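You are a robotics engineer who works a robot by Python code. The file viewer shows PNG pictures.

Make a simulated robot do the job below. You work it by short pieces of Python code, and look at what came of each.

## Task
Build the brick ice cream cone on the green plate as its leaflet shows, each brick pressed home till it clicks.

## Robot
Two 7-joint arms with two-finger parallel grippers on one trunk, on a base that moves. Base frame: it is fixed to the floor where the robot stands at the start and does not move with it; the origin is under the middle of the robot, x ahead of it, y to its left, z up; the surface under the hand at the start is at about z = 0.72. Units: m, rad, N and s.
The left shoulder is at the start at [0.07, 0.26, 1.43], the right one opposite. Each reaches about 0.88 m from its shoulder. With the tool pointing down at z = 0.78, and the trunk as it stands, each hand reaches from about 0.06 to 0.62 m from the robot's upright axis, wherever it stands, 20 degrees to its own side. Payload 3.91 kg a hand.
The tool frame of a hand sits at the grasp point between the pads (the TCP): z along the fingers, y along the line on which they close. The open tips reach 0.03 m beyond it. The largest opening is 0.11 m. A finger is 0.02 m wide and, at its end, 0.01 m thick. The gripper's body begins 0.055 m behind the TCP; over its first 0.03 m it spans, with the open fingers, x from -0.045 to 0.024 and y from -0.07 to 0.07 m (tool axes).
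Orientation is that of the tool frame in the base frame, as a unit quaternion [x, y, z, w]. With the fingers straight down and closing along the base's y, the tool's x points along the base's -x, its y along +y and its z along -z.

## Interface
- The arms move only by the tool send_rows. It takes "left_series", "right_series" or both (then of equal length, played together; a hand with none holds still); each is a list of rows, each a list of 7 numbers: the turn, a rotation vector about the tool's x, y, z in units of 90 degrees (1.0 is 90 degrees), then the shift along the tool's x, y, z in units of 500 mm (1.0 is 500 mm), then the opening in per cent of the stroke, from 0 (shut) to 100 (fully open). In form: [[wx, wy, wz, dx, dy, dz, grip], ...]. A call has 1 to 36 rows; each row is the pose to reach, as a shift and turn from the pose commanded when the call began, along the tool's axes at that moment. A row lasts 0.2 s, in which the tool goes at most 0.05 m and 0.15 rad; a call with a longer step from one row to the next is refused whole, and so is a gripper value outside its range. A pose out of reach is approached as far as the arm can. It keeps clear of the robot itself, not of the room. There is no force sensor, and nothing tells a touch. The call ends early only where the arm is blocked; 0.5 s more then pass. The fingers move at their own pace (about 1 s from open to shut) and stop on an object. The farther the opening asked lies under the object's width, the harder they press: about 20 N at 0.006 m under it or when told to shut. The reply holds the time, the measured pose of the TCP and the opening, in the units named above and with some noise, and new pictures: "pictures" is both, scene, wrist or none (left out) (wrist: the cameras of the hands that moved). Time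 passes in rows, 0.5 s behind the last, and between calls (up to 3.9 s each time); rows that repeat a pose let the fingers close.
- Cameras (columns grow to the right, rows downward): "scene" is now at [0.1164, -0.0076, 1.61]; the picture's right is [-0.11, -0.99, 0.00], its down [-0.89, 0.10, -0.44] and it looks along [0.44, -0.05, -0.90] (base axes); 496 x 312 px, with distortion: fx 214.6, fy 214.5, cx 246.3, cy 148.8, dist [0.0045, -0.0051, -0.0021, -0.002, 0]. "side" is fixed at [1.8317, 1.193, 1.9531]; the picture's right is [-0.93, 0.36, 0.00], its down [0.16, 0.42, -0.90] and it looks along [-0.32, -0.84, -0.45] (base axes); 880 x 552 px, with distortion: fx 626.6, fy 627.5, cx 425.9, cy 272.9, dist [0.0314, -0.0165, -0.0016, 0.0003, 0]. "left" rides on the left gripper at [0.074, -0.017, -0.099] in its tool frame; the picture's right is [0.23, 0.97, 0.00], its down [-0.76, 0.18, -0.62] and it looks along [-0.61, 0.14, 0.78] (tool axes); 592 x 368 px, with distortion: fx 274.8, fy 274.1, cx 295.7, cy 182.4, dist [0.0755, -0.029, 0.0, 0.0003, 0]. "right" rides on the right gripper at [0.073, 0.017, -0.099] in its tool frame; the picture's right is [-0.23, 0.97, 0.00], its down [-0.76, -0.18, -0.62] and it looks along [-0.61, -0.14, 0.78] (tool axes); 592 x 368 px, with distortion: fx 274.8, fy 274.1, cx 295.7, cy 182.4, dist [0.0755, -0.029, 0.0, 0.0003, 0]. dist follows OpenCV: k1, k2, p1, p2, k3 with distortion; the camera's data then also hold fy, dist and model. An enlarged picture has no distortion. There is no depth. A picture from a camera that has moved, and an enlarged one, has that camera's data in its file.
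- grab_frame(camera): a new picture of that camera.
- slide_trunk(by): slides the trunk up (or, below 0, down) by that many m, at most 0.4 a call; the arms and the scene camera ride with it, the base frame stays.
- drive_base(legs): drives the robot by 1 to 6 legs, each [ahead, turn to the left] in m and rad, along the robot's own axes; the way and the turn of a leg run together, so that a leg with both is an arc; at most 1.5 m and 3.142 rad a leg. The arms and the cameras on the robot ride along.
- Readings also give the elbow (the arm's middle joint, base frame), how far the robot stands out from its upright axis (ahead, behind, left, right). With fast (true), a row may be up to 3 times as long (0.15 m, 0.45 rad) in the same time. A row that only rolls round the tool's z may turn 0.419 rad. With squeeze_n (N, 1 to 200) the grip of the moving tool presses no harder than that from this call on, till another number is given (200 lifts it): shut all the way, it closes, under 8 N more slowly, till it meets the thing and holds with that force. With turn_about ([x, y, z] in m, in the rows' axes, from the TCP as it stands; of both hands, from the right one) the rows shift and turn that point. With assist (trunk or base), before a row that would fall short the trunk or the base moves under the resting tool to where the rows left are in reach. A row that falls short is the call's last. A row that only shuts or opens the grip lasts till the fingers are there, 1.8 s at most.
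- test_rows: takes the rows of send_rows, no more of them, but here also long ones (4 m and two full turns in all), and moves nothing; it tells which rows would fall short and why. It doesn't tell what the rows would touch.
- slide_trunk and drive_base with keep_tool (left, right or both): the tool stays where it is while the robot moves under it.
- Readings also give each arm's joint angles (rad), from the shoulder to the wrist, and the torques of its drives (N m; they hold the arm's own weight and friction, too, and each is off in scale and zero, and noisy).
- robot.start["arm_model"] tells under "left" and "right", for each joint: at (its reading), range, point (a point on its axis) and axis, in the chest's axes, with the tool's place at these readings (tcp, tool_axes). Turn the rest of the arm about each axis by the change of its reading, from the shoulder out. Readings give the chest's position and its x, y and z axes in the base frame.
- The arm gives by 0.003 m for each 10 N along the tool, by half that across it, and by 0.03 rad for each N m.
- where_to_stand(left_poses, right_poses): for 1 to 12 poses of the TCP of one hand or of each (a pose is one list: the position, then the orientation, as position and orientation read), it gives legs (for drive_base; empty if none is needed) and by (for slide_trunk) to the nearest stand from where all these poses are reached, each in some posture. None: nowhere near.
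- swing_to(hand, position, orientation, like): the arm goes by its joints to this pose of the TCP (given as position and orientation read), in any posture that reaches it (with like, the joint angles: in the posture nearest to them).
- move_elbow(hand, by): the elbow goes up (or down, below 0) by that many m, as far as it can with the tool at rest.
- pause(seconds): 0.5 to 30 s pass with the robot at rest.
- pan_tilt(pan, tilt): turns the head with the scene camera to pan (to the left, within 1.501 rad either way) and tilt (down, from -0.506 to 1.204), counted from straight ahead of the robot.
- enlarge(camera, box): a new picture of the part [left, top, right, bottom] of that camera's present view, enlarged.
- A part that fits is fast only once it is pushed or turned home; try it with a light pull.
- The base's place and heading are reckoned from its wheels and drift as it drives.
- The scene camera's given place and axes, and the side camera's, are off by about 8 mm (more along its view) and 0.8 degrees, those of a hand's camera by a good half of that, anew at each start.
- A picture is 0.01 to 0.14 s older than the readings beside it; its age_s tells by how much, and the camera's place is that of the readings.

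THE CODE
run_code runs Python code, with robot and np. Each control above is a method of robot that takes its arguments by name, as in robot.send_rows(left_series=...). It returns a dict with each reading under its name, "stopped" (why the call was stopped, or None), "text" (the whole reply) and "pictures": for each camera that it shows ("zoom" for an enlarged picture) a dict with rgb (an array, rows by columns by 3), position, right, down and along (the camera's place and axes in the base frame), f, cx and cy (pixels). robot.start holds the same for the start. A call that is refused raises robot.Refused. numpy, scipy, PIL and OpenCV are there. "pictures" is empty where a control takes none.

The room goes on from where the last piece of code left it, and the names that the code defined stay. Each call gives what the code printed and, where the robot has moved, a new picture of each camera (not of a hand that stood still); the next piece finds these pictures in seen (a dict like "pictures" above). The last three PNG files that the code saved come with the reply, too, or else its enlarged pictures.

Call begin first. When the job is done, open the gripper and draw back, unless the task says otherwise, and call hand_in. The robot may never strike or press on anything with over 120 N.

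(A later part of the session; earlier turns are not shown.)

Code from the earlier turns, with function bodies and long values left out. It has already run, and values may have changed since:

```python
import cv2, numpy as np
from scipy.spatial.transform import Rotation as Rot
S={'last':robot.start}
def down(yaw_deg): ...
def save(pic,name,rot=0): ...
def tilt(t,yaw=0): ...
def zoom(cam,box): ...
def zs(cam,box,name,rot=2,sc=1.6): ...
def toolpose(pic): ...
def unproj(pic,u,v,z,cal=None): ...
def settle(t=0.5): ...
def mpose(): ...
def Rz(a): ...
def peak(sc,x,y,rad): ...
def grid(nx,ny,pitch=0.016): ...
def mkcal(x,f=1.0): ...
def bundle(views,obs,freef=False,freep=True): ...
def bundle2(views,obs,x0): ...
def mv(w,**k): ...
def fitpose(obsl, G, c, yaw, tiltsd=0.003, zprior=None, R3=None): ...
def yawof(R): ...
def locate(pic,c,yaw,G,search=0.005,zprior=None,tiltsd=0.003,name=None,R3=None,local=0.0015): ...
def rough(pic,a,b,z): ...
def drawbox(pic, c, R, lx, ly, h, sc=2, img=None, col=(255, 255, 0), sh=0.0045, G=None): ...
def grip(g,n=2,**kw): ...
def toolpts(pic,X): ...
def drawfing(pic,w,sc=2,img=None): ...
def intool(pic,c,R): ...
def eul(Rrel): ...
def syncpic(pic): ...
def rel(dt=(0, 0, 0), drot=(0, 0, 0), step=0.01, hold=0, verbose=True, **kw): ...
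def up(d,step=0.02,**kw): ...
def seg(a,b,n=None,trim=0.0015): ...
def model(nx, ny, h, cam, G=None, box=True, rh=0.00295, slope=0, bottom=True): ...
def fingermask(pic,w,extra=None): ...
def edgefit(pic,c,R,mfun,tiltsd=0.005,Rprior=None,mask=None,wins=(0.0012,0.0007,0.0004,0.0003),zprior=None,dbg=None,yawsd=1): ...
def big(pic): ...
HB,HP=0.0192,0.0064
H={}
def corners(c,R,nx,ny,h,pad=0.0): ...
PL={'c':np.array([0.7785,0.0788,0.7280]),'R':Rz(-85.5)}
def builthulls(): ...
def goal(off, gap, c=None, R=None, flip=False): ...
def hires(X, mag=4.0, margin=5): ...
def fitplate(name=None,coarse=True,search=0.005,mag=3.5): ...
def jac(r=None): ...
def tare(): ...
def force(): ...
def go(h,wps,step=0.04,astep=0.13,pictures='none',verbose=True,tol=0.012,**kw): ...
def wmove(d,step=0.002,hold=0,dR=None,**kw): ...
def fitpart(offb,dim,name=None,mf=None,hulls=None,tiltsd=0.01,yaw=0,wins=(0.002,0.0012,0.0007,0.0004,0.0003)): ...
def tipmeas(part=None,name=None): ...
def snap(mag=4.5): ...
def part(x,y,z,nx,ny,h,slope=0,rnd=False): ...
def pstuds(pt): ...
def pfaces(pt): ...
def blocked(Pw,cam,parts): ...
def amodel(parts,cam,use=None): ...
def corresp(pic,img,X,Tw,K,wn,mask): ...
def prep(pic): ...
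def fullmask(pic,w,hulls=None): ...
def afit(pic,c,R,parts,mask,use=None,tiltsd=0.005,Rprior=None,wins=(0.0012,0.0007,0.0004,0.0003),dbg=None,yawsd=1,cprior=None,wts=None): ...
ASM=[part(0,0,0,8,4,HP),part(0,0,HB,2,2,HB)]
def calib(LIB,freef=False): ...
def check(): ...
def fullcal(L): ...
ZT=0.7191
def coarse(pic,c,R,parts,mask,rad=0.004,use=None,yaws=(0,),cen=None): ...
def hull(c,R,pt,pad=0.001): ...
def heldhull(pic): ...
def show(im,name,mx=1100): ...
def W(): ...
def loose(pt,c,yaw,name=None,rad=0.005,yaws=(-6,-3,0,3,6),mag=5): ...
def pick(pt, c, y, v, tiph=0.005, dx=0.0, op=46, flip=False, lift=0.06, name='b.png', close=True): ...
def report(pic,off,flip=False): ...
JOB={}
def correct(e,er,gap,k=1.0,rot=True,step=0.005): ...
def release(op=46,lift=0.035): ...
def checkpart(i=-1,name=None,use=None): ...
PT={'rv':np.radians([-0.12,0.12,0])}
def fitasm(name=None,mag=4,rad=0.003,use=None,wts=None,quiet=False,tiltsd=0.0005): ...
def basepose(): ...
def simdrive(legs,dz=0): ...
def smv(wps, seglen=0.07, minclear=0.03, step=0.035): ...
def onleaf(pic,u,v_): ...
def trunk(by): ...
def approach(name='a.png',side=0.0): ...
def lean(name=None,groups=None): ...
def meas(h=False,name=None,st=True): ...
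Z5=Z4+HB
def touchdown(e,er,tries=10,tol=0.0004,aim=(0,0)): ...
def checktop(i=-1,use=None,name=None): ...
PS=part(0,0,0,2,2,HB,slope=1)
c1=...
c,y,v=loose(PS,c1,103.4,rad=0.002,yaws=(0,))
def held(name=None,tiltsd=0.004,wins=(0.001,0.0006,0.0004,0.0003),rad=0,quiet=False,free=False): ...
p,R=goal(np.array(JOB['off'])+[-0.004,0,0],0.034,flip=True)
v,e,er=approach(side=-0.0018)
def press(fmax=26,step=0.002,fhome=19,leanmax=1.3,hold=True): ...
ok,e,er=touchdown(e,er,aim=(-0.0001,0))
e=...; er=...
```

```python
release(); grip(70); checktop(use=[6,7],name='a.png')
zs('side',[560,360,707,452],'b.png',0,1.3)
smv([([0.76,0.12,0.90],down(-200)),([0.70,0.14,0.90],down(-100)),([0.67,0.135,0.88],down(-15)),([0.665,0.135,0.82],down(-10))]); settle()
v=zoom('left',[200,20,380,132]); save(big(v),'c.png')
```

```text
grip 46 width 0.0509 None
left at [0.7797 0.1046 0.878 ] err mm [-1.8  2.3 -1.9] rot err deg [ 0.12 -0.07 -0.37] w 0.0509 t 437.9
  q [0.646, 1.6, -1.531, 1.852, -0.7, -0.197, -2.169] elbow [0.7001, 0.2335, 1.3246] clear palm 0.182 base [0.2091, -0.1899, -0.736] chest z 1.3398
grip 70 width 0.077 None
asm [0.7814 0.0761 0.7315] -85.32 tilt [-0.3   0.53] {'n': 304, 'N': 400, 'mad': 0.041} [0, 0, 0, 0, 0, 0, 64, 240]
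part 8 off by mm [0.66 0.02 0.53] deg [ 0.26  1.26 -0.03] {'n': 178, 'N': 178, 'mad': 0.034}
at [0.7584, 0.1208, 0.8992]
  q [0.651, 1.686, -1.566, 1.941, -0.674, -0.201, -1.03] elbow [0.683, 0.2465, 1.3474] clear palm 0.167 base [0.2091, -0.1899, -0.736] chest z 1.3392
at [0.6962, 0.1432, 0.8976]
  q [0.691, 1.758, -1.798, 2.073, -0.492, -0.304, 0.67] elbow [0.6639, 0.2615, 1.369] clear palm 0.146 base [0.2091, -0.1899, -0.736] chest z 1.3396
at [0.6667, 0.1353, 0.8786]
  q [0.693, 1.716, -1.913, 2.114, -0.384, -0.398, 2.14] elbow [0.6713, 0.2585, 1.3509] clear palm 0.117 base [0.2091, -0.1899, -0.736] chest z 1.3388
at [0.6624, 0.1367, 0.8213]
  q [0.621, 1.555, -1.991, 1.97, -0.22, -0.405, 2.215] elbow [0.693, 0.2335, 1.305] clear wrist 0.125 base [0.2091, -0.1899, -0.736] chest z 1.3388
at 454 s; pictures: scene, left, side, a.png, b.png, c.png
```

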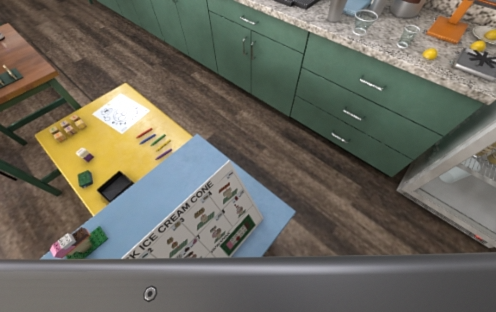

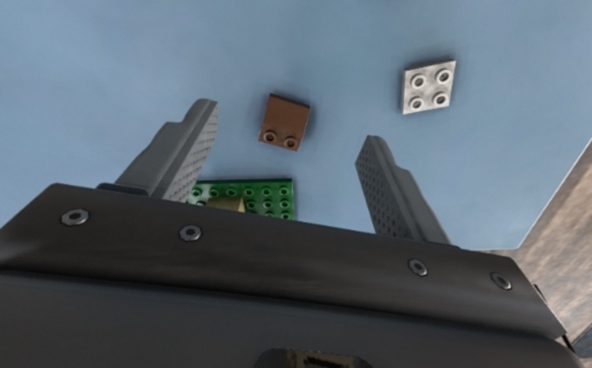

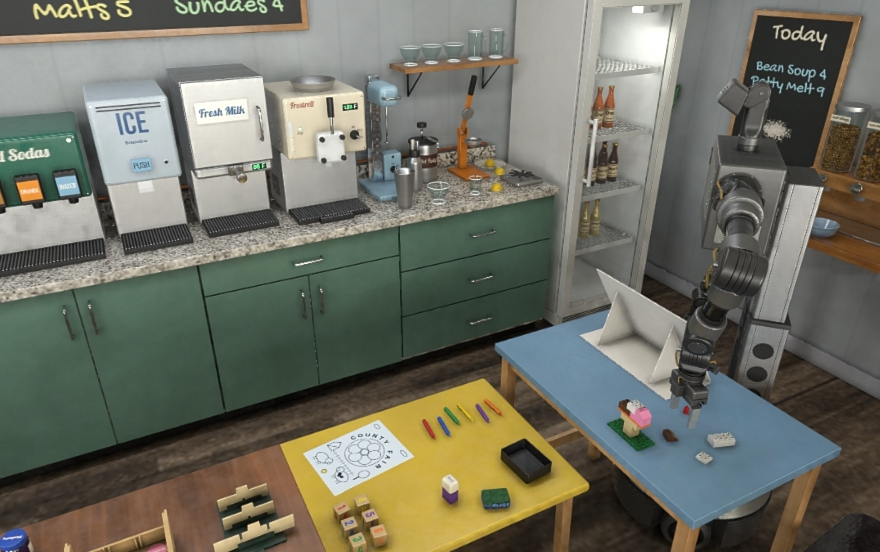

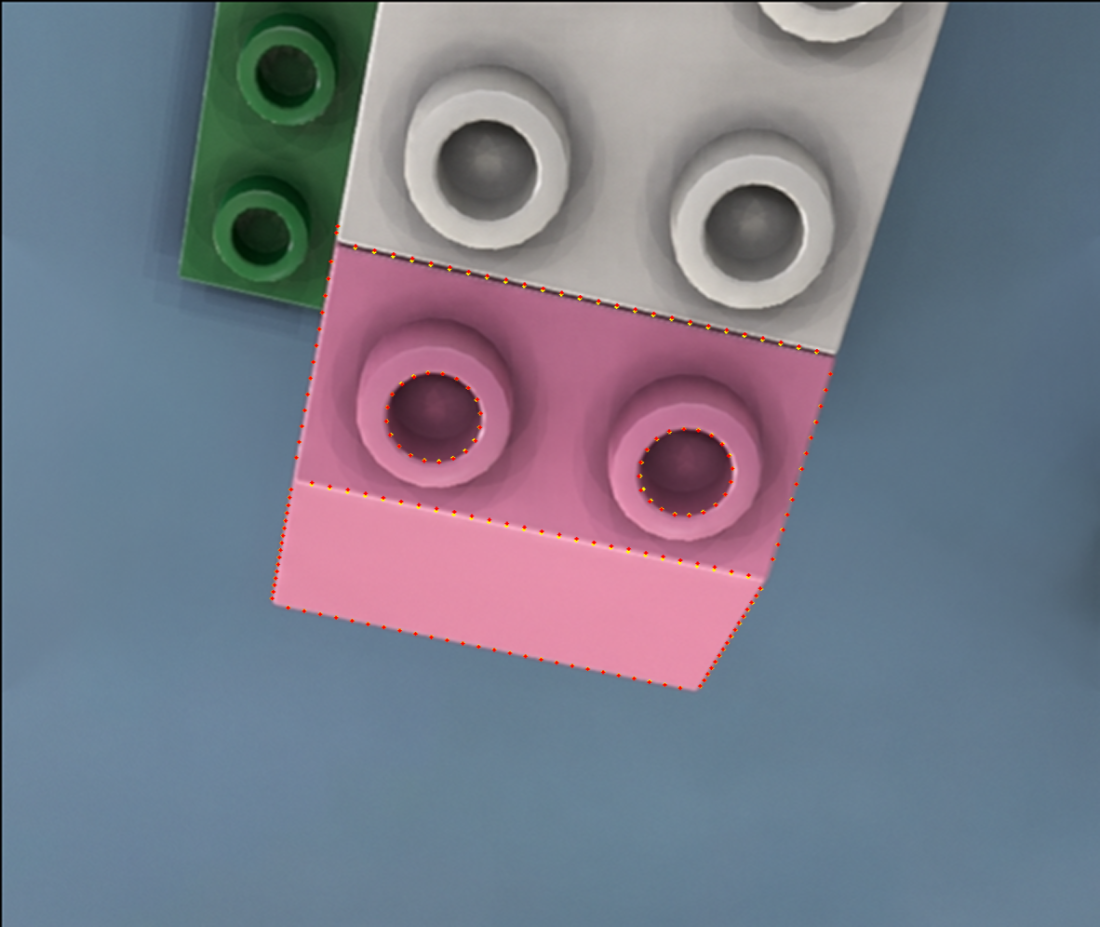

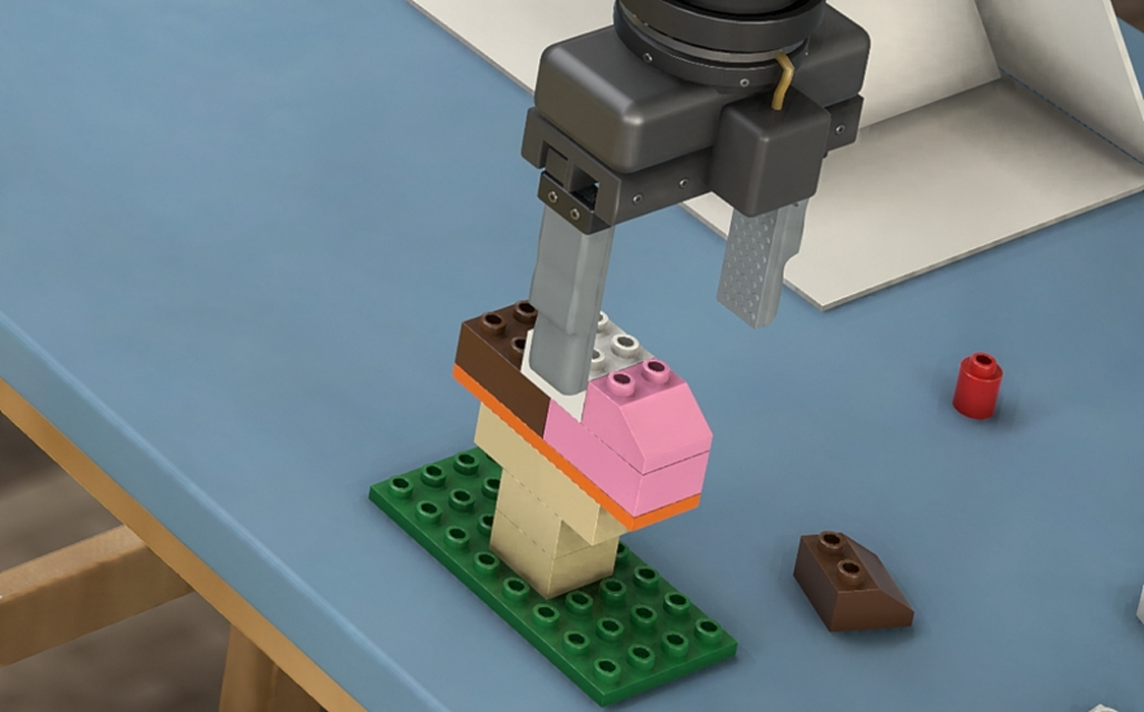

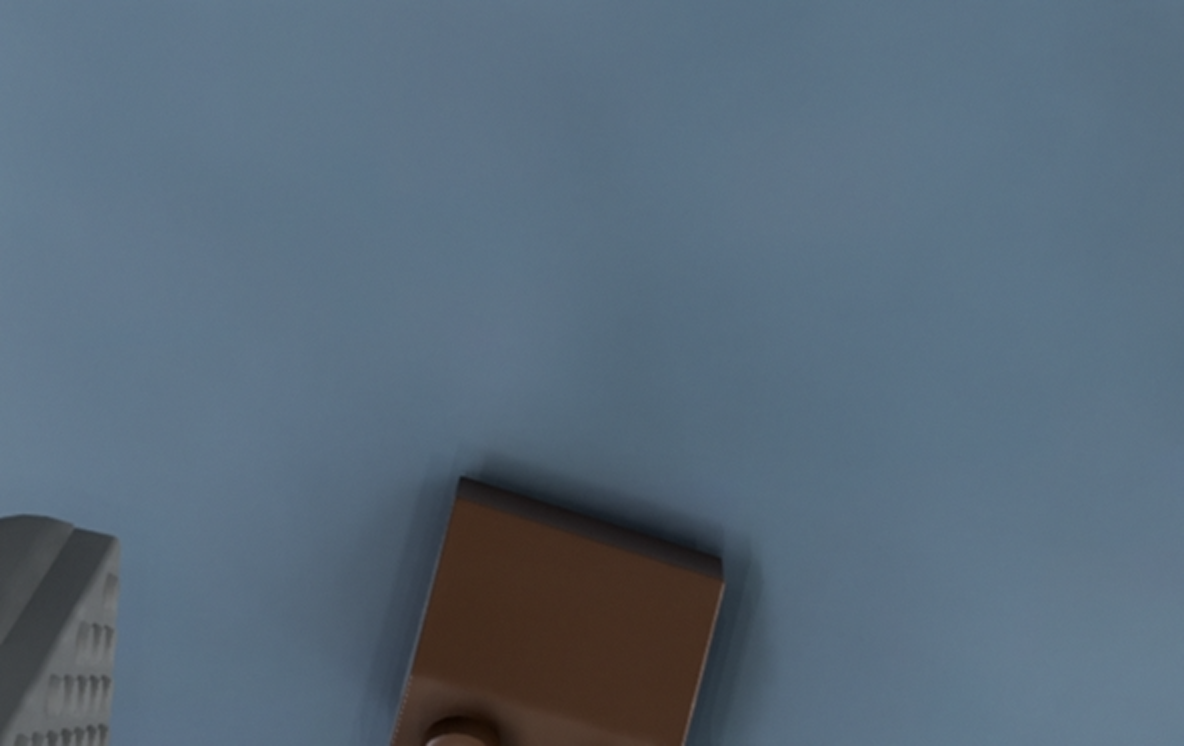

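```python
A=unproj(v,461/2,477/2,ZT+0.001);B_=unproj(v,722/2,558/2,ZT+0.001); d=B_-A; y=np.degrees(np.arctan2(d[1],d[0]))+90; c=(A+B_)/2-Rz(y)@[0.016,0,0]; c[2]=0.7435; print(c,y)
c,y,v=loose(PS,c,y,'a.png',rad=0.004,yaws=(-3,0,3))
pick(PS,c,y,v,dx=-0.005,tiph=0.003,flip=True,lift=0.03)
```

```text
[0.68538426 0.13052545 0.7435    ] 165.03972570585591
loose [0.6856 0.1304 0.7419] 164.62 in tool [-23.4  -1.5  77. ] {'n': 171, 'N': 173, 'mad': 0.033}
grip 46 width 0.0509 None
left at [0.6917 0.1296 0.7805] err mm [1.3 0.5 0.6] rot err deg [-0.39 -0.29  0.21] w 0.0509 t 455.7
  q [0.604, 1.443, -1.979, 1.798, -0.202, -0.326, 2.155] elbow [0.7087, 0.2139, 1.2665] clear wrist 0.141 base [0.2091, -0.1899, -0.736] chest z 1.3389
loose [0.6855 0.129  0.743 ] 164.62 in tool [ 5.8 -2.4 35.9] {'n': 174, 'N': 202, 'mad': 0.034}
left at [0.6903 0.1269 0.7564] err mm [-0.  -0.7  2.1] rot err deg [ 0.02  0.11 -0.36] w 0.0509 t 457.3
  q [0.634, 1.368, -2.058, 1.726, -0.164, -0.314, 2.176] elbow [0.7166, 0.197, 1.2453] clear wrist 0.141 base [0.2091, -0.1899, -0.736] chest z 1.3385
loose [0.6858 0.1294 0.7431] 164.81 in tool [ 5.5  1.3 11.7] {'n': 179, 'N': 200, 'mad': 0.043}
  q [0.625, 1.363, -2.059, 1.719, -0.155, -0.321, 2.185] elbow [0.7127, 0.1954, 1.2459] clear wrist 0.142 base [0.2091, -0.1899, -0.736] chest z 1.3385
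loose [0.6857 0.1291 0.7444] 164.84 in tool [ 4.6 -1.4  9.4] {'n': 176, 'N': 197, 'mad': 0.043}
  pick err [ 0.1 -1.4 -0.1] F [-0.2 -0.2 -2.9]
  q [0.628, 1.363, -2.058, 1.717, -0.157, -0.311, 2.185] elbow [0.7169, 0.197, 1.2455] clear wrist 0.142 base [0.2091, -0.1899, -0.736] chest z 1.3385
loose [0.6845 0.1301 0.7432] 164.7 in tool [5.4 0.5 9.2] {'n': 183, 'N': 198, 'mad': 0.047}
  pick err [-0.2  0.6  0.1] F [-0.1 -0.2 -3.3]
grip 30.09090909090909 width 0.033 None
grip 0 width 0.0311 None
left at [0.6892 0.1291 0.7622] err mm [-0.4  0.9 -0.2] rot err deg [-0.01 -0.05 -0.  ] w 0.0311 t 462.7
  q [0.637, 1.388, -2.051, 1.745, -0.173, -0.318, 2.178] elbow [0.7142, 0.2021, 1.2555] clear wrist 0.141 base [0.2091, -0.1899, -0.736] chest z 1.3385
left at [0.6853 0.1305 0.7822] err mm [-4.3  2.3 -0.2] rot err deg [-0.01 -0.05 -0.12] w 0.0311 t 463.4
  q [0.654, 1.442, -2.035, 1.81, -0.204, -0.335, 2.166] elbow [0.7113, 0.2115, 1.2699] clear wrist 0.137 base [0.2091, -0.1899, -0.736] chest z 1.3381
held [5.13 0.21 9.39] [ 0.03 -0.16 -0.41] {'n': 147, 'N': 198, 'mad': 0.038}
width 0.0311
at 464 s; pictures: scene, left, side, a.png, b.png
```

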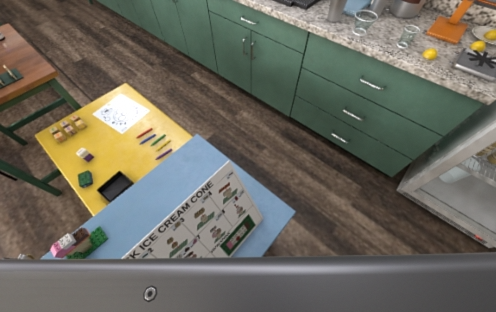

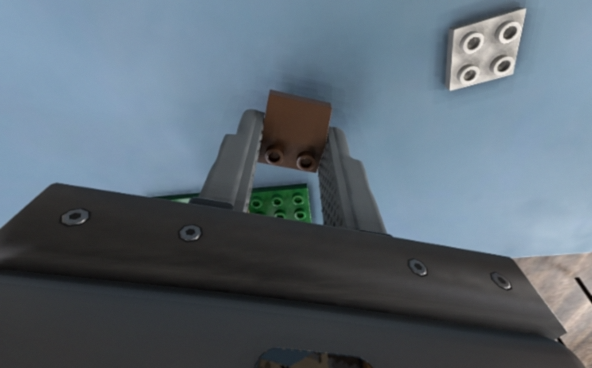

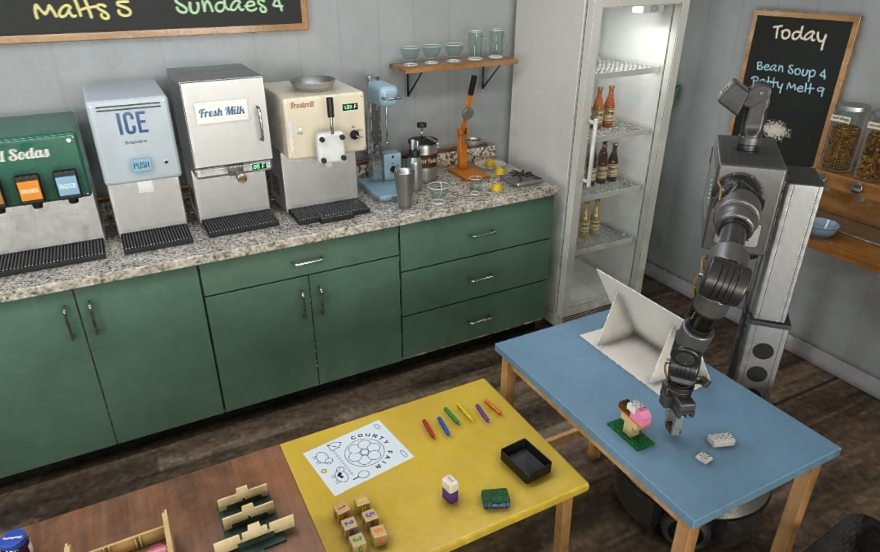

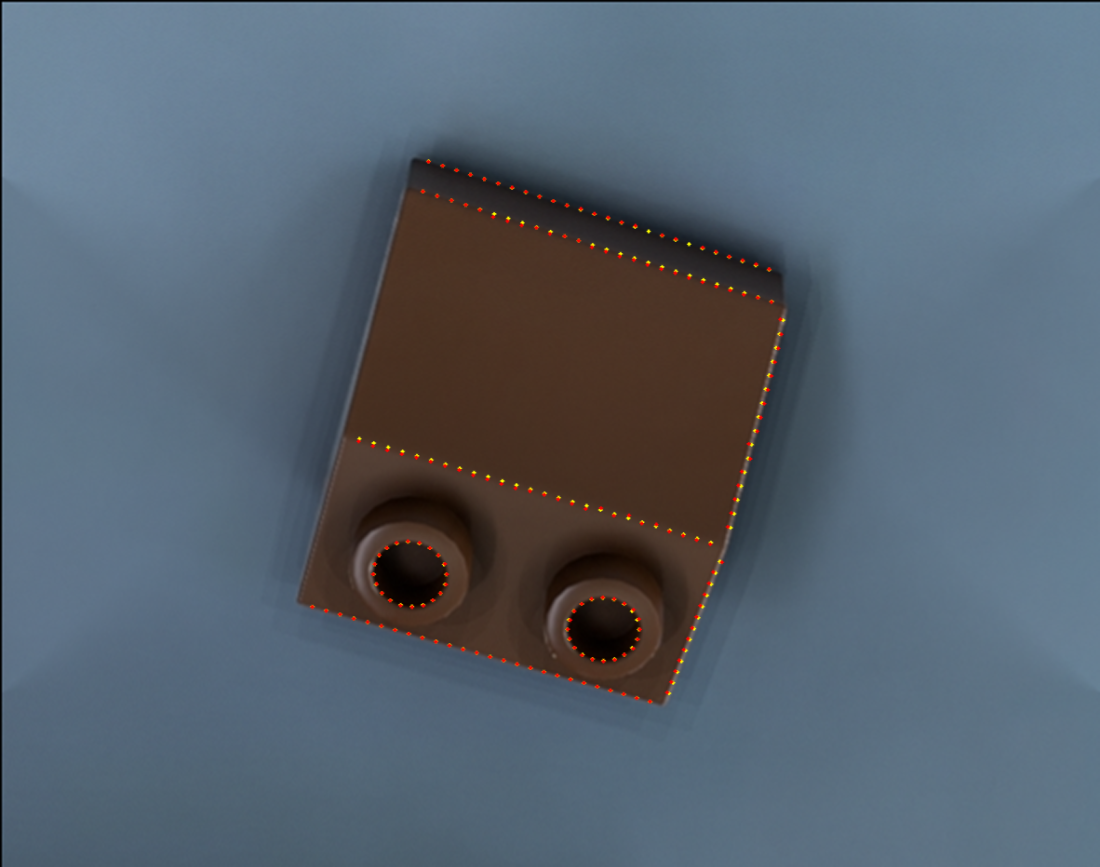

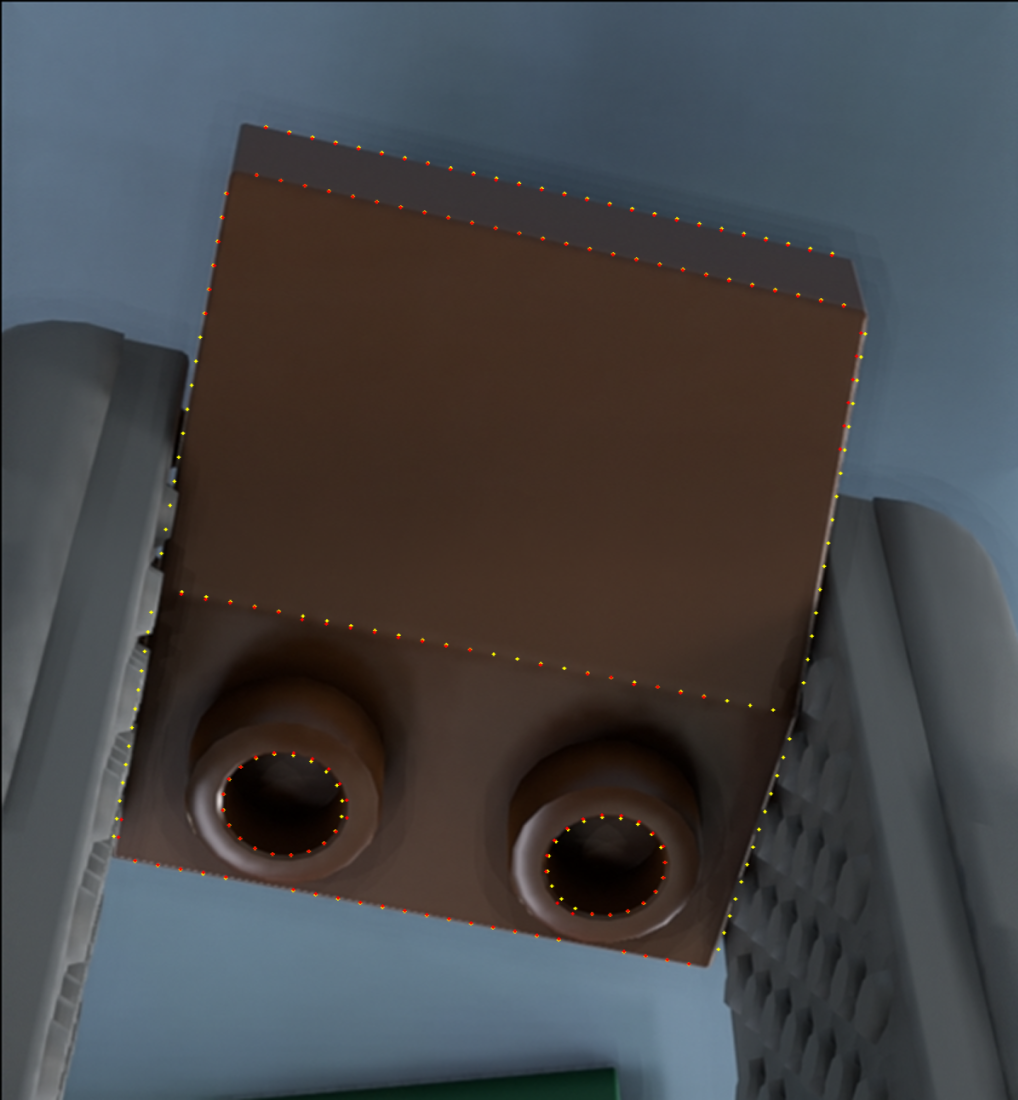

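```python
JOB.clear(); JOB.update(off=(0.032,0,Z5+HB),use=[4,5,6,7,8],tiltsd=0.002)
p,R=goal(np.array(JOB['off'])+[0.004,0,0],0.034)
smv([([0.68,0.13,0.90],down(-20)),([0.72,0.10,0.90],down(-140)),([p[0],p[1]+0.03,0.90],down(-265))]); settle()
v=fitasm('b.png',use=JOB['use'],tiltsd=0.004,mag=4.5)
PT['rv']=np.array([-PL['R'][1,2],PL['R'][0,2],0])
p,R=goal(np.array(JOB['off'])+[0.004,0,0],0.034)
smv([([p[0],p[1],0.895],R),(p,R)])
v,e,er=approach(side=0.0018)
```

```text
at [0.6778, 0.1287, 0.9007]
  q [0.749, 1.758, -1.857, 2.149, -0.504, -0.379, 2.094] elbow [0.6615, 0.2609, 1.3617] clear palm 0.114 base [0.2091, -0.1899, -0.736] chest z 1.3384
at [0.7204, 0.1007, 0.9008]
  q [0.719, 1.686, -1.662, 2.084, -0.672, -0.325, 0.096] elbow [0.6831, 0.2467, 1.3456] clear wrist 0.143 base [0.2091, -0.1899, -0.736] chest z 1.3389
at [0.7821, 0.0773, 0.9009]
  q [0.691, 1.597, -1.449, 1.916, -0.84, -0.216, -2.087] elbow [0.7022, 0.2301, 1.327] clear palm 0.168 base [0.2091, -0.1899, -0.736] chest z 1.3389
asm [0.7815 0.0769 0.7326] -85.48 tilt [-0.14  0.24] {'n': 242, 'N': 592, 'mad': 0.065} [0, 0, 0, 0, 1, 0, 149, 92]
at [0.7849, 0.0498, 0.895]
  q [0.707, 1.539, -1.422, 1.925, -0.881, -0.253, -2.047] elbow [0.7077, 0.2171, 1.3071] clear palm 0.159 base [0.2091, -0.1899, -0.736] chest z 1.3379
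at [0.784, 0.0486, 0.8775]
  q [0.681, 1.511, -1.44, 1.89, -0.84, -0.262, -2.066] elbow [0.7151, 0.2163, 1.3015] clear palm 0.162 base [0.2091, -0.1899, -0.736] chest z 1.337
held [5.18 0.16 9.36] [ 0.02 -0.1  -0.47] {'n': 149, 'N': 198, 'mad': 0.026}
seat err mm [ 1.85  0.94 34.06] deg [ 0.2  -0.26  0.02] F [0. 0. 0.] | seat [0.7837 0.0454 0.8336] -85.5 lean [-0.17 -0.16] 308 0.057
seat err mm [ 1.87 -0.18 23.76] deg [-0.2   0.14  0.23] F [-0.1 -0.3  0.9] | seat [0.7837 0.0427 0.8341] -85.7 lean [-0.33 -0.16] 203 0.046
seat err mm [ 3.01 -0.95 11.03] deg [-0.19  0.33  0.66] F [-0.1  0.   1.6] | seat [0.7834 0.043  0.8371] -86.1 lean [-0.3  -0.13] 156 0.063
seat err mm [1.08 1.29 5.81] deg [ 0.13 -0.03 -0.99] F [-0.2 -0.1  1.6] | seat [0.7834 0.0422 0.8363] -85.5 lean [-0.3  -0.11] 158 0.036
at 483 s; pictures: scene, left, side, b.png, a.png
```

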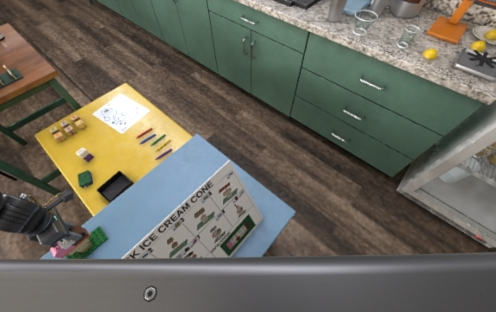

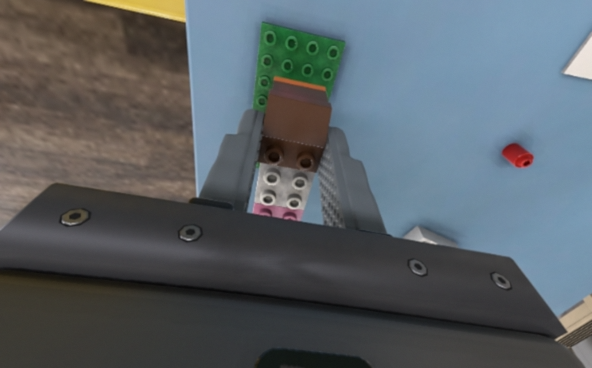

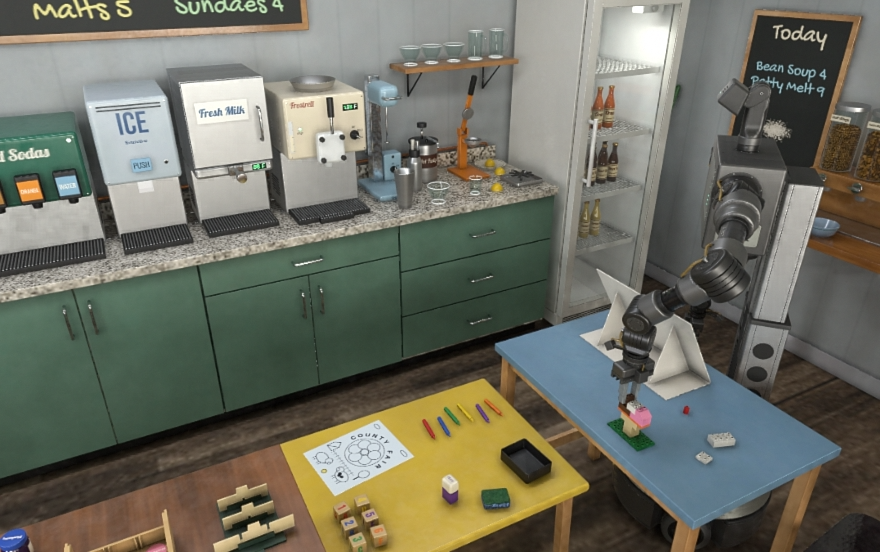

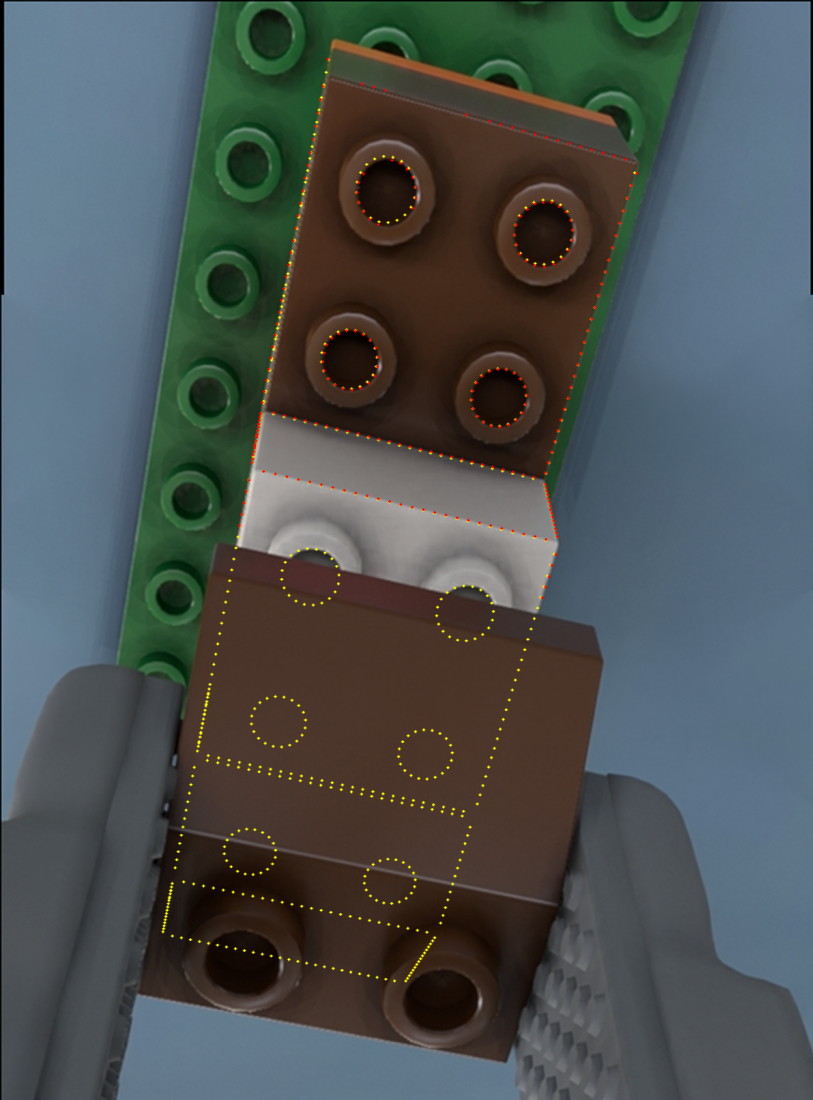

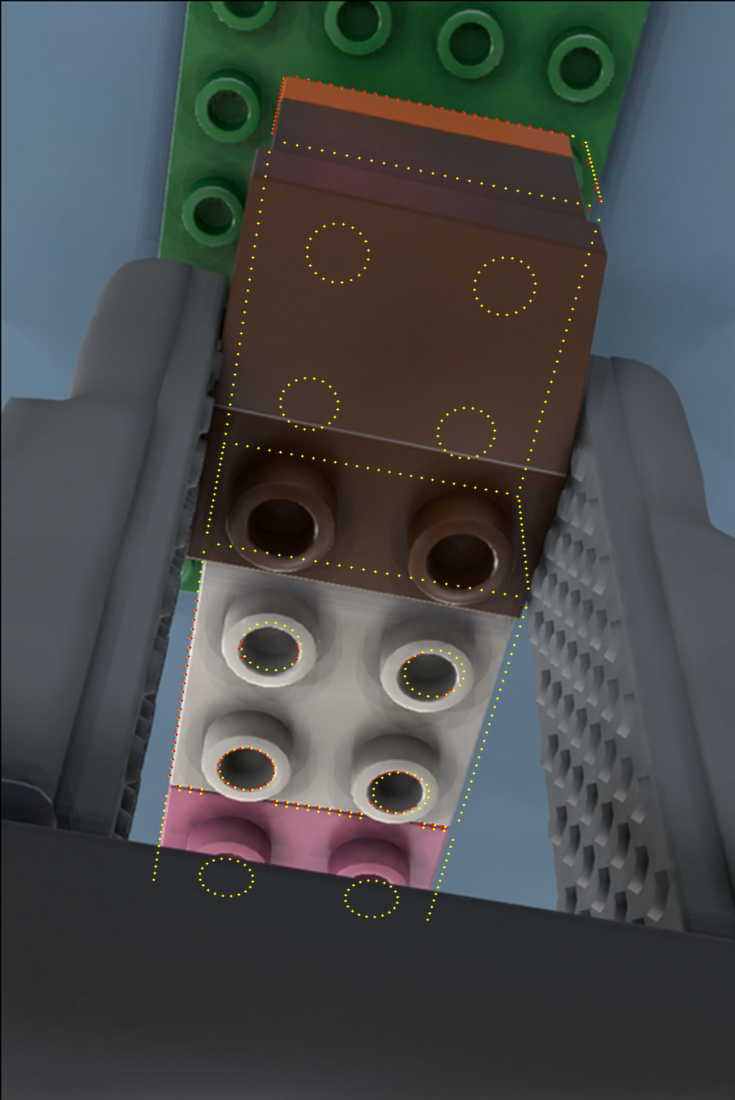

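```python
GP={'c':np.array([0.7812,0.0765,0.7308]),'R':Rz(-85.5)}   # the green plate alone
def fit2(use,name=None,mag=4.5,dz=0.0):
    v=hires(np.vstack([hull(GP['c'],GP['R'],ASM[i],0.005) for i in [0]+use]),mag); mk=fullmask(v,W(),heldhull(v)); im=big(v) if name else None
    c,R=coarse(v,GP['c'],GP['R'],ASM,mk,0.004,[0])
    c,R=afit(v,c,R,ASM,mk,use=[0],dbg=im,tiltsd=0.0005,Rprior=Rot.from_rotvec(np.radians([-0.08,0.08,0])).as_matrix()@Rz(yawof(R)),cprior=(GP['c'],np.array([1,1,0.0015]))); GP.update(c=c,R=R); f0=dict(S['fit'])
    o=np.array([0,0,np.mean([ASM[i]['o'][2] for i in use])]); sub=[dict(a,o=a['o']-o) for a in ASM]
    Rl=R@Rot.from_rotvec(JOB.get('lean',np.zeros(3))).as_matrix(); c0=c+Rl@o+[0,0,dz]
    c1,R1=coarse(v,c0,Rl,sub,mk,0.0015,use); c1[2]=c0[2]
    c1,R1=afit(v,c1,R1,sub,mk,use=use,dbg=im,tiltsd=0.002,yawsd=0.002,Rprior=Rl,cprior=(c0,np.array([1,1,0.0002])),wins=(0.0008,0.0005,0.0004,0.0003))
    PL.update(c=c1-R1@o,R=R1); S['top']=R.T@(c1-c)-o; S['f0']=f0
    if name: show(im,name)
    return v
def meas(h=False,name=None,st=True):
    if st: settle()
    v=fit2(JOB['use'],name); ft=dict(S['fit'])
    if h: held()
    e,er=report(v,JOB['off'],JOB.get('flip',False))
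    print('seat err mm',(e*1e3).round(2),'deg',er.round(2),'F',(Rz(-85.8).T@force()).round(1),'| plate',GP['c'].round(4),round(yawof(GP['R']),1),S['f0']['n'],S['f0']['mad'],'top vs plate',(S['top']*1e3).round(2),ft['n'],ft['mad']); S['fit']=ft; return v,e,er
JOB.update(use=[6,7],lean=np.radians([0.1,-0.3,0]))
v,e,er=meas(name='a.png',st=False)
```

```text
seat err mm [4.61 1.22 9.62] deg [ 0.17  0.15 -1.18] F [0. 0. 0.] | plate [0.7806 0.0766 0.729 ] -85.4 337 0.079 top vs plate [-0.85 -0.14  0.87] 184 0.055
at 483 s; pictures: a.png
```

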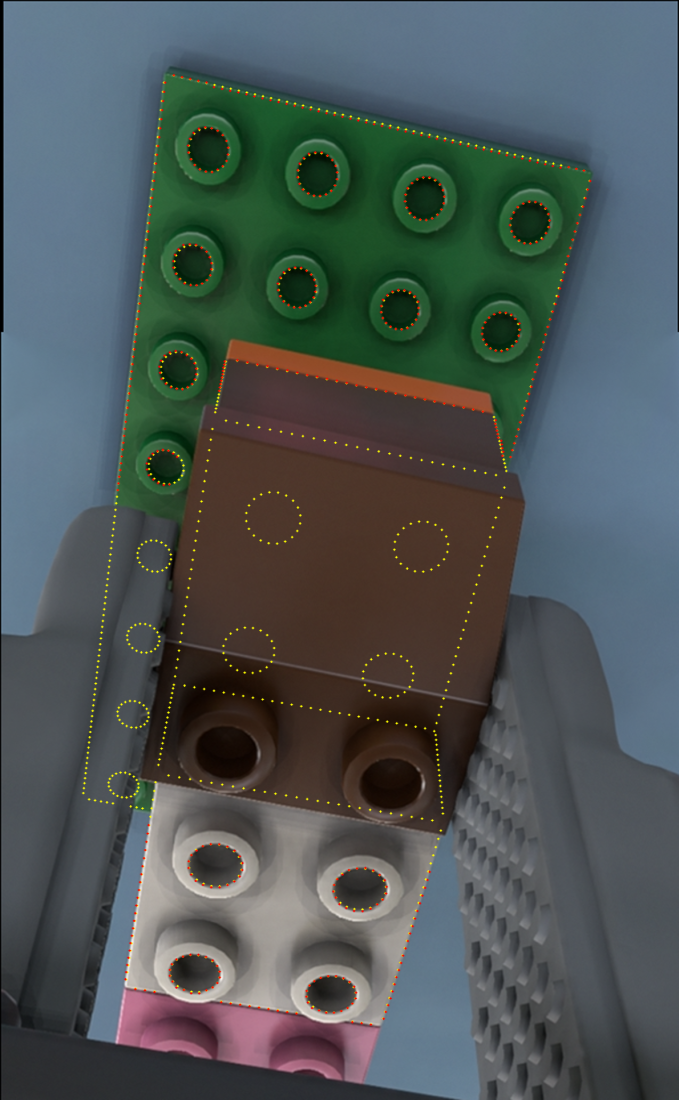

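```python
_fit2=fit2
def fit2(use,name=None,mag=4.5): return _fit2(use,name,mag,dz=JOB.get('dz',0.0))
JOB['dz']=0.0009
correct(e-[0.0015,0,0],er,0.0072); v,e,er=meas()
correct(e-[0.0007,0,0],er,0.0066); v,e,er=meas(name='a.png'); tare()
ok,e,er=touchdown(e,er,aim=(0.0001,0))
```

```text
seat err mm [1.16 0.44 7.59] deg [-0.03 -0.21  0.19] F [ 0.3  0.2 -2.7] | plate [0.7807 0.0763 0.7303] -85.4 342 0.082 top vs plate [-0.88 -0.1   1.22] 186 0.04
seat err mm [ 1.18 -0.74  7.14] deg [-0.04 -0.13  0.19] F [ 0.1  0.2 -1.8] | plate [0.7782 0.0769 0.7278] -85.3 343 0.078 top vs plate [-0.81 -0.09  1.1 ] 177 0.035
seat err mm [ 0.33 -1.43  4.39] deg [ 0.06 -0.14  0.14] F [-0.3  0.   0.7] | plate [0.7815 0.0766 0.7292] -85.3 343 0.078 top vs plate [-0.78 -0.34  1.19] 176 0.028
seat err mm [ 0.13 -1.38  5.57] deg [ 0.09 -0.18  0.13] F [-0.1 -0.1  0.7] | plate [0.7805 0.0765 0.7288] -85.4 345 0.077 top vs plate [-0.84 -0.43  1.11] 174 0.035
seat err mm [ 0.   -0.16  3.46] deg [-0.   -0.15  0.09] F [-0.4  0.2 -0.4] | plate [0.7806 0.0765 0.7272] -85.3 343 0.081 top vs plate [-0.59 -0.15  1.08] 186 0.048
seat err mm [ 0.06 -0.15  3.43] deg [ 0.04 -0.22  0.12] F [-0.6 -0.4 -1.6] | plate [0.7805 0.0765 0.7271] -85.3 342 0.077 top vs plate [-0.38 -0.07  1.03] 185 0.058
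seat err mm [ 0.07 -0.13  3.23] deg [ 0.05 -0.56  0.12] F [-1.   0.1 -2.8] | plate [0.781  0.0762 0.7288] -85.3 341 0.076 top vs plate [-0.21 -0.07  0.9 ] 183 0.057
at 491 s; pictures: scene, left, side, a.png
```

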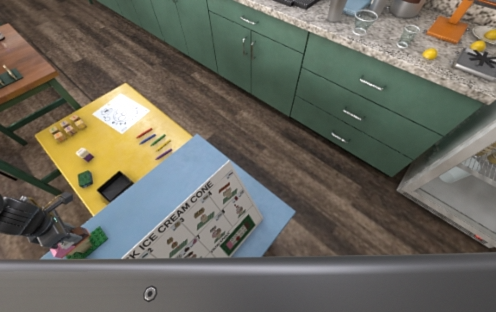

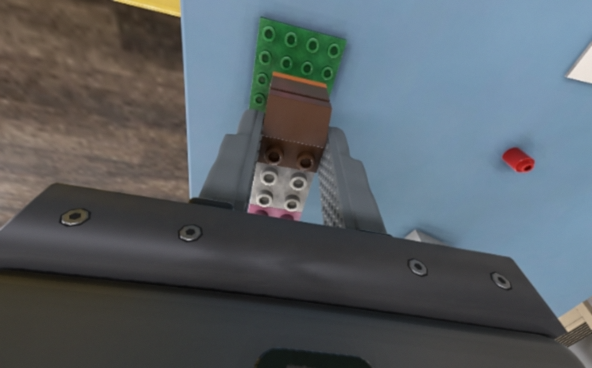

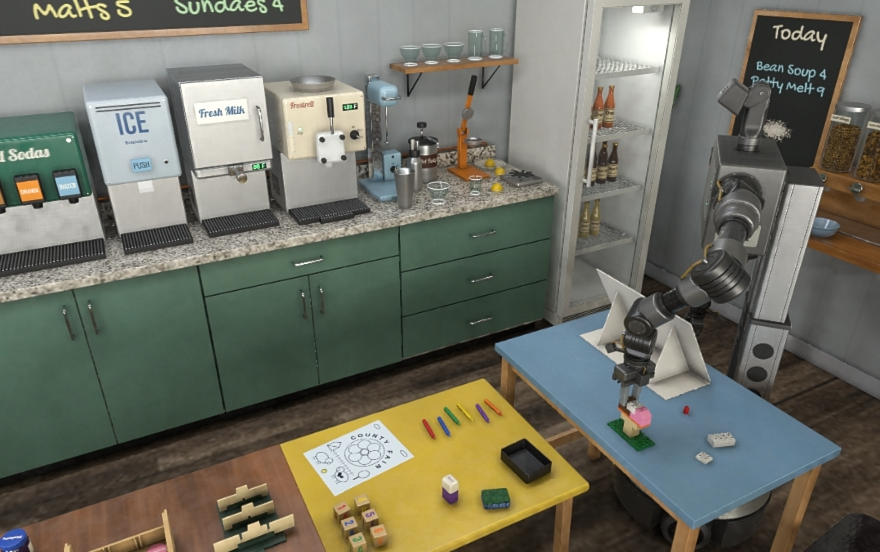

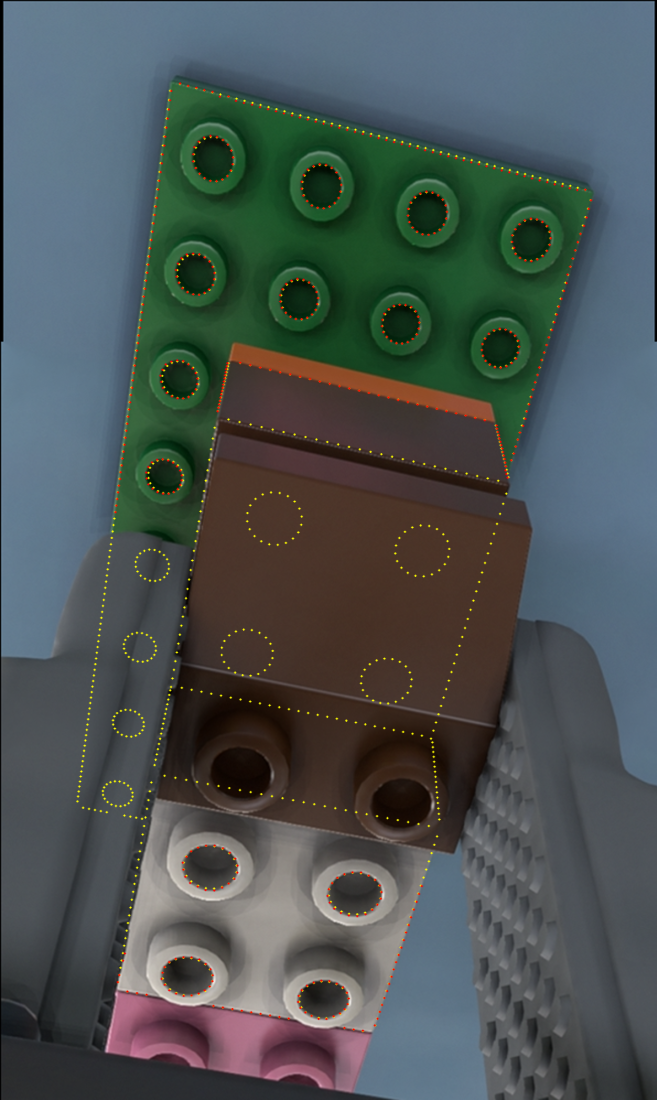

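```python
e,er=press(fmax=16,fhome=13,step=0.0015)
v,e,er=meas(name='a.png',st=False)
```

```text
seat err mm [ 0.05 -0.11  2.93] deg [ 0.   -0.65  0.09] F [-1.5  1.6 -7.1] | plate [0.781  0.0761 0.729 ] -85.3 340 0.079 top vs plate [-0.17 -0.03  0.82] 178 0.055
seat err mm [ 0.07 -0.11  2.7 ] deg [-0.01 -0.71  0.08] F [ -1.7   2.4 -10.1] | plate [0.781  0.0761 0.7289] -85.3 340 0.083 top vs plate [-0.04 -0.09  0.77] 180 0.059
seat err mm [ 0.28 -0.11  1.82] deg [ 0.07 -0.47  0.07] F [-1.5  0.6 -8.4] | plate [0.7813 0.077  0.7302] -85.3 340 0.078 top vs plate [ 0.82 -0.16  0.59] 158 0.087
seat err mm [ 0.29 -0.12  0.22] deg [ 0.16 -0.5   0.04] F [-2.3  0.7 -9.3] | plate [0.7798 0.0782 0.731 ] -85.3 339 0.072 top vs plate [ 0.75 -0.31  0.61] 147 0.082
seat err mm [ 0.29 -0.12  0.14] deg [ 0.05 -0.41  0.05] F [ -1.6   2.2 -15.3] | plate [0.7798 0.0781 0.731 ] -85.3 340 0.072 top vs plate [ 0.82 -0.3   0.65] 146 0.08
seat err mm [ 0.29 -0.11  0.13] deg [ 0.05 -0.41  0.05] F [ -1.6   2.2 -15.3] | plate [0.7798 0.0781 0.731 ] -85.3 340 0.074 top vs plate [ 0.81 -0.3   0.65] 145 0.083
at 496 s; pictures: scene, left, side, a.png
```

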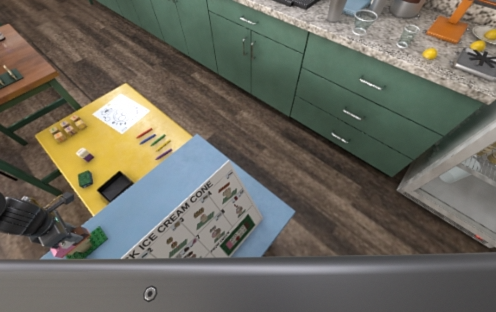

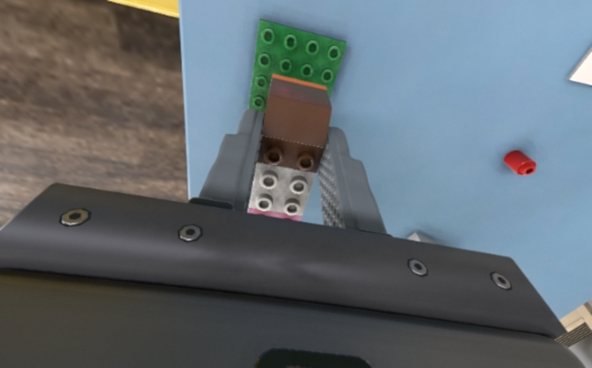

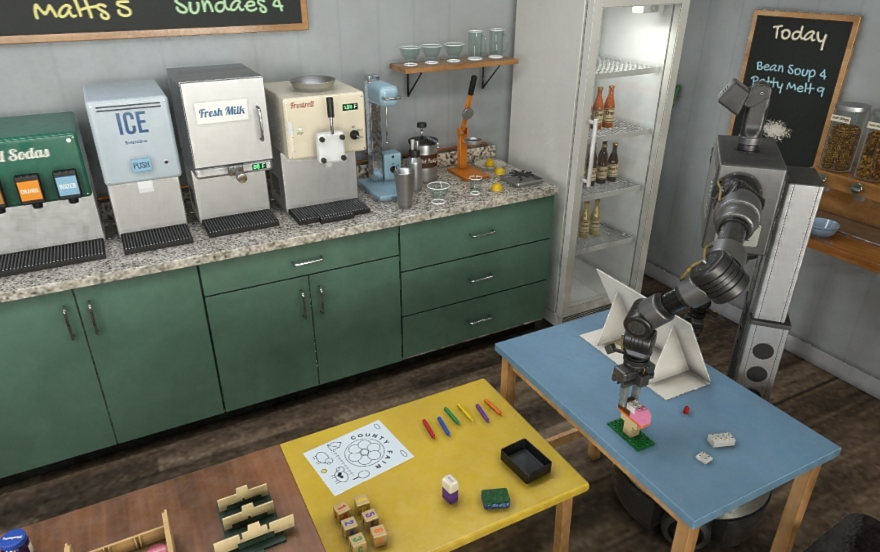

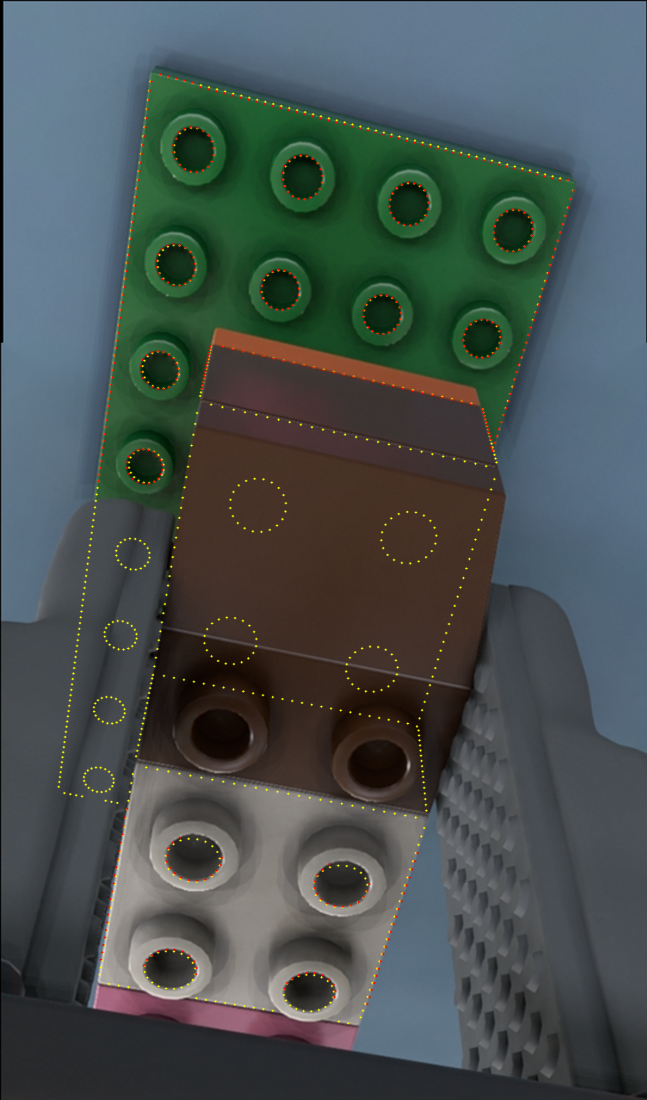

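```python
release(); grip(100)
PL.update(GP); PT['rv']=np.radians([-0.1,0.1,0])
smv([([0.76,0.07,0.90],down(-200)),([0.72,0.08,0.90],down(-100)),([0.70,0.08,0.89],down(-10)),([0.69,0.08,0.85],tilt(24,4))])
v=lean('a.png',[[1],[2],[3],[4,5,6],[7],[8],[9]])
```

```text
grip 46 width 0.0509 None
left at [0.7837 0.0501 0.8774] err mm [-0.6 -2.9  1.9] rot err deg [0.1  0.03 0.15] w 0.0509 t 499.6
  q [0.66, 1.517, -1.422, 1.888, -0.833, -0.262, -2.066] elbow [0.7136, 0.2153, 1.2986] clear palm 0.163 base [0.2091, -0.1899, -0.736] chest z 1.3368
grip 100 width 0.1099 None
at [0.76, 0.0675, 0.9027]
  q [0.609, 1.602, -1.393, 2.002, -0.829, -0.272, -0.888] elbow [0.7024, 0.2332, 1.3272] clear palm 0.155 base [0.2091, -0.1899, -0.736] chest z 1.3368
at [0.7182, 0.0772, 0.9023]
  q [0.522, 1.649, -1.422, 2.115, -0.726, -0.354, 0.874] elbow [0.6924, 0.2392, 1.3406] clear palm 0.113 base [0.2091, -0.1899, -0.736] chest z 1.3368
at [0.6987, 0.0771, 0.8918]
  q [0.459, 1.635, -1.44, 2.143, -0.653, -0.414, 2.433] elbow [0.6965, 0.2392, 1.3327] clear cam 0.088 base [0.2091, -0.1899, -0.736] chest z 1.3368
at [0.6897, 0.0778, 0.852]
  q [0.208, 1.485, -1.695, 2.183, 0.36, -0.974, 2.1] elbow [0.6911, 0.2312, 1.2756] clear wrist 0.049 base [0.2091, -0.1899, -0.736] chest z 1.3368
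plate [0.782  0.078  0.7305] -85.41 [0.06 0.22] {'n': 720, 'N': 721, 'mad': 0.05}
[1] off mm [ 0.01 -0.28  0.48] deg [-1.28  0.18  0.04] {'n': 69, 'N': 72, 'mad': 0.048}
[2] off mm [ 0.28 -0.32  0.51] deg [-0.32  0.58  0.01] {'n': 82, 'N': 84, 'mad': 0.062}
[3] off mm [ 0.45  0.53 -0.44] deg [-0.38  0.4  -0.1 ] {'n': 138, 'N': 138, 'mad': 0.068}
[4, 5, 6] off mm [ 0.47  0.24 -0.26] deg [-1.05  0.48 -0.39] {'n': 368, 'N': 368, 'mad': 0.075}
[7] off mm [ 0.95 -0.29  0.13] deg [ 0.4   0.74 -0.01] {'n': 162, 'N': 223, 'mad': 0.033}
[8] off mm [ 1.31 -0.3   0.77] deg [0.67 2.03 0.23] {'n': 130, 'N': 166, 'mad': 0.055}
[9] off mm [ 0.55 -0.25 -0.  ] deg [ 0.51 -0.73 -0.33] {'n': 129, 'N': 166, 'mad': 0.041}
at 516 s; pictures: scene, left, side, a.png
```

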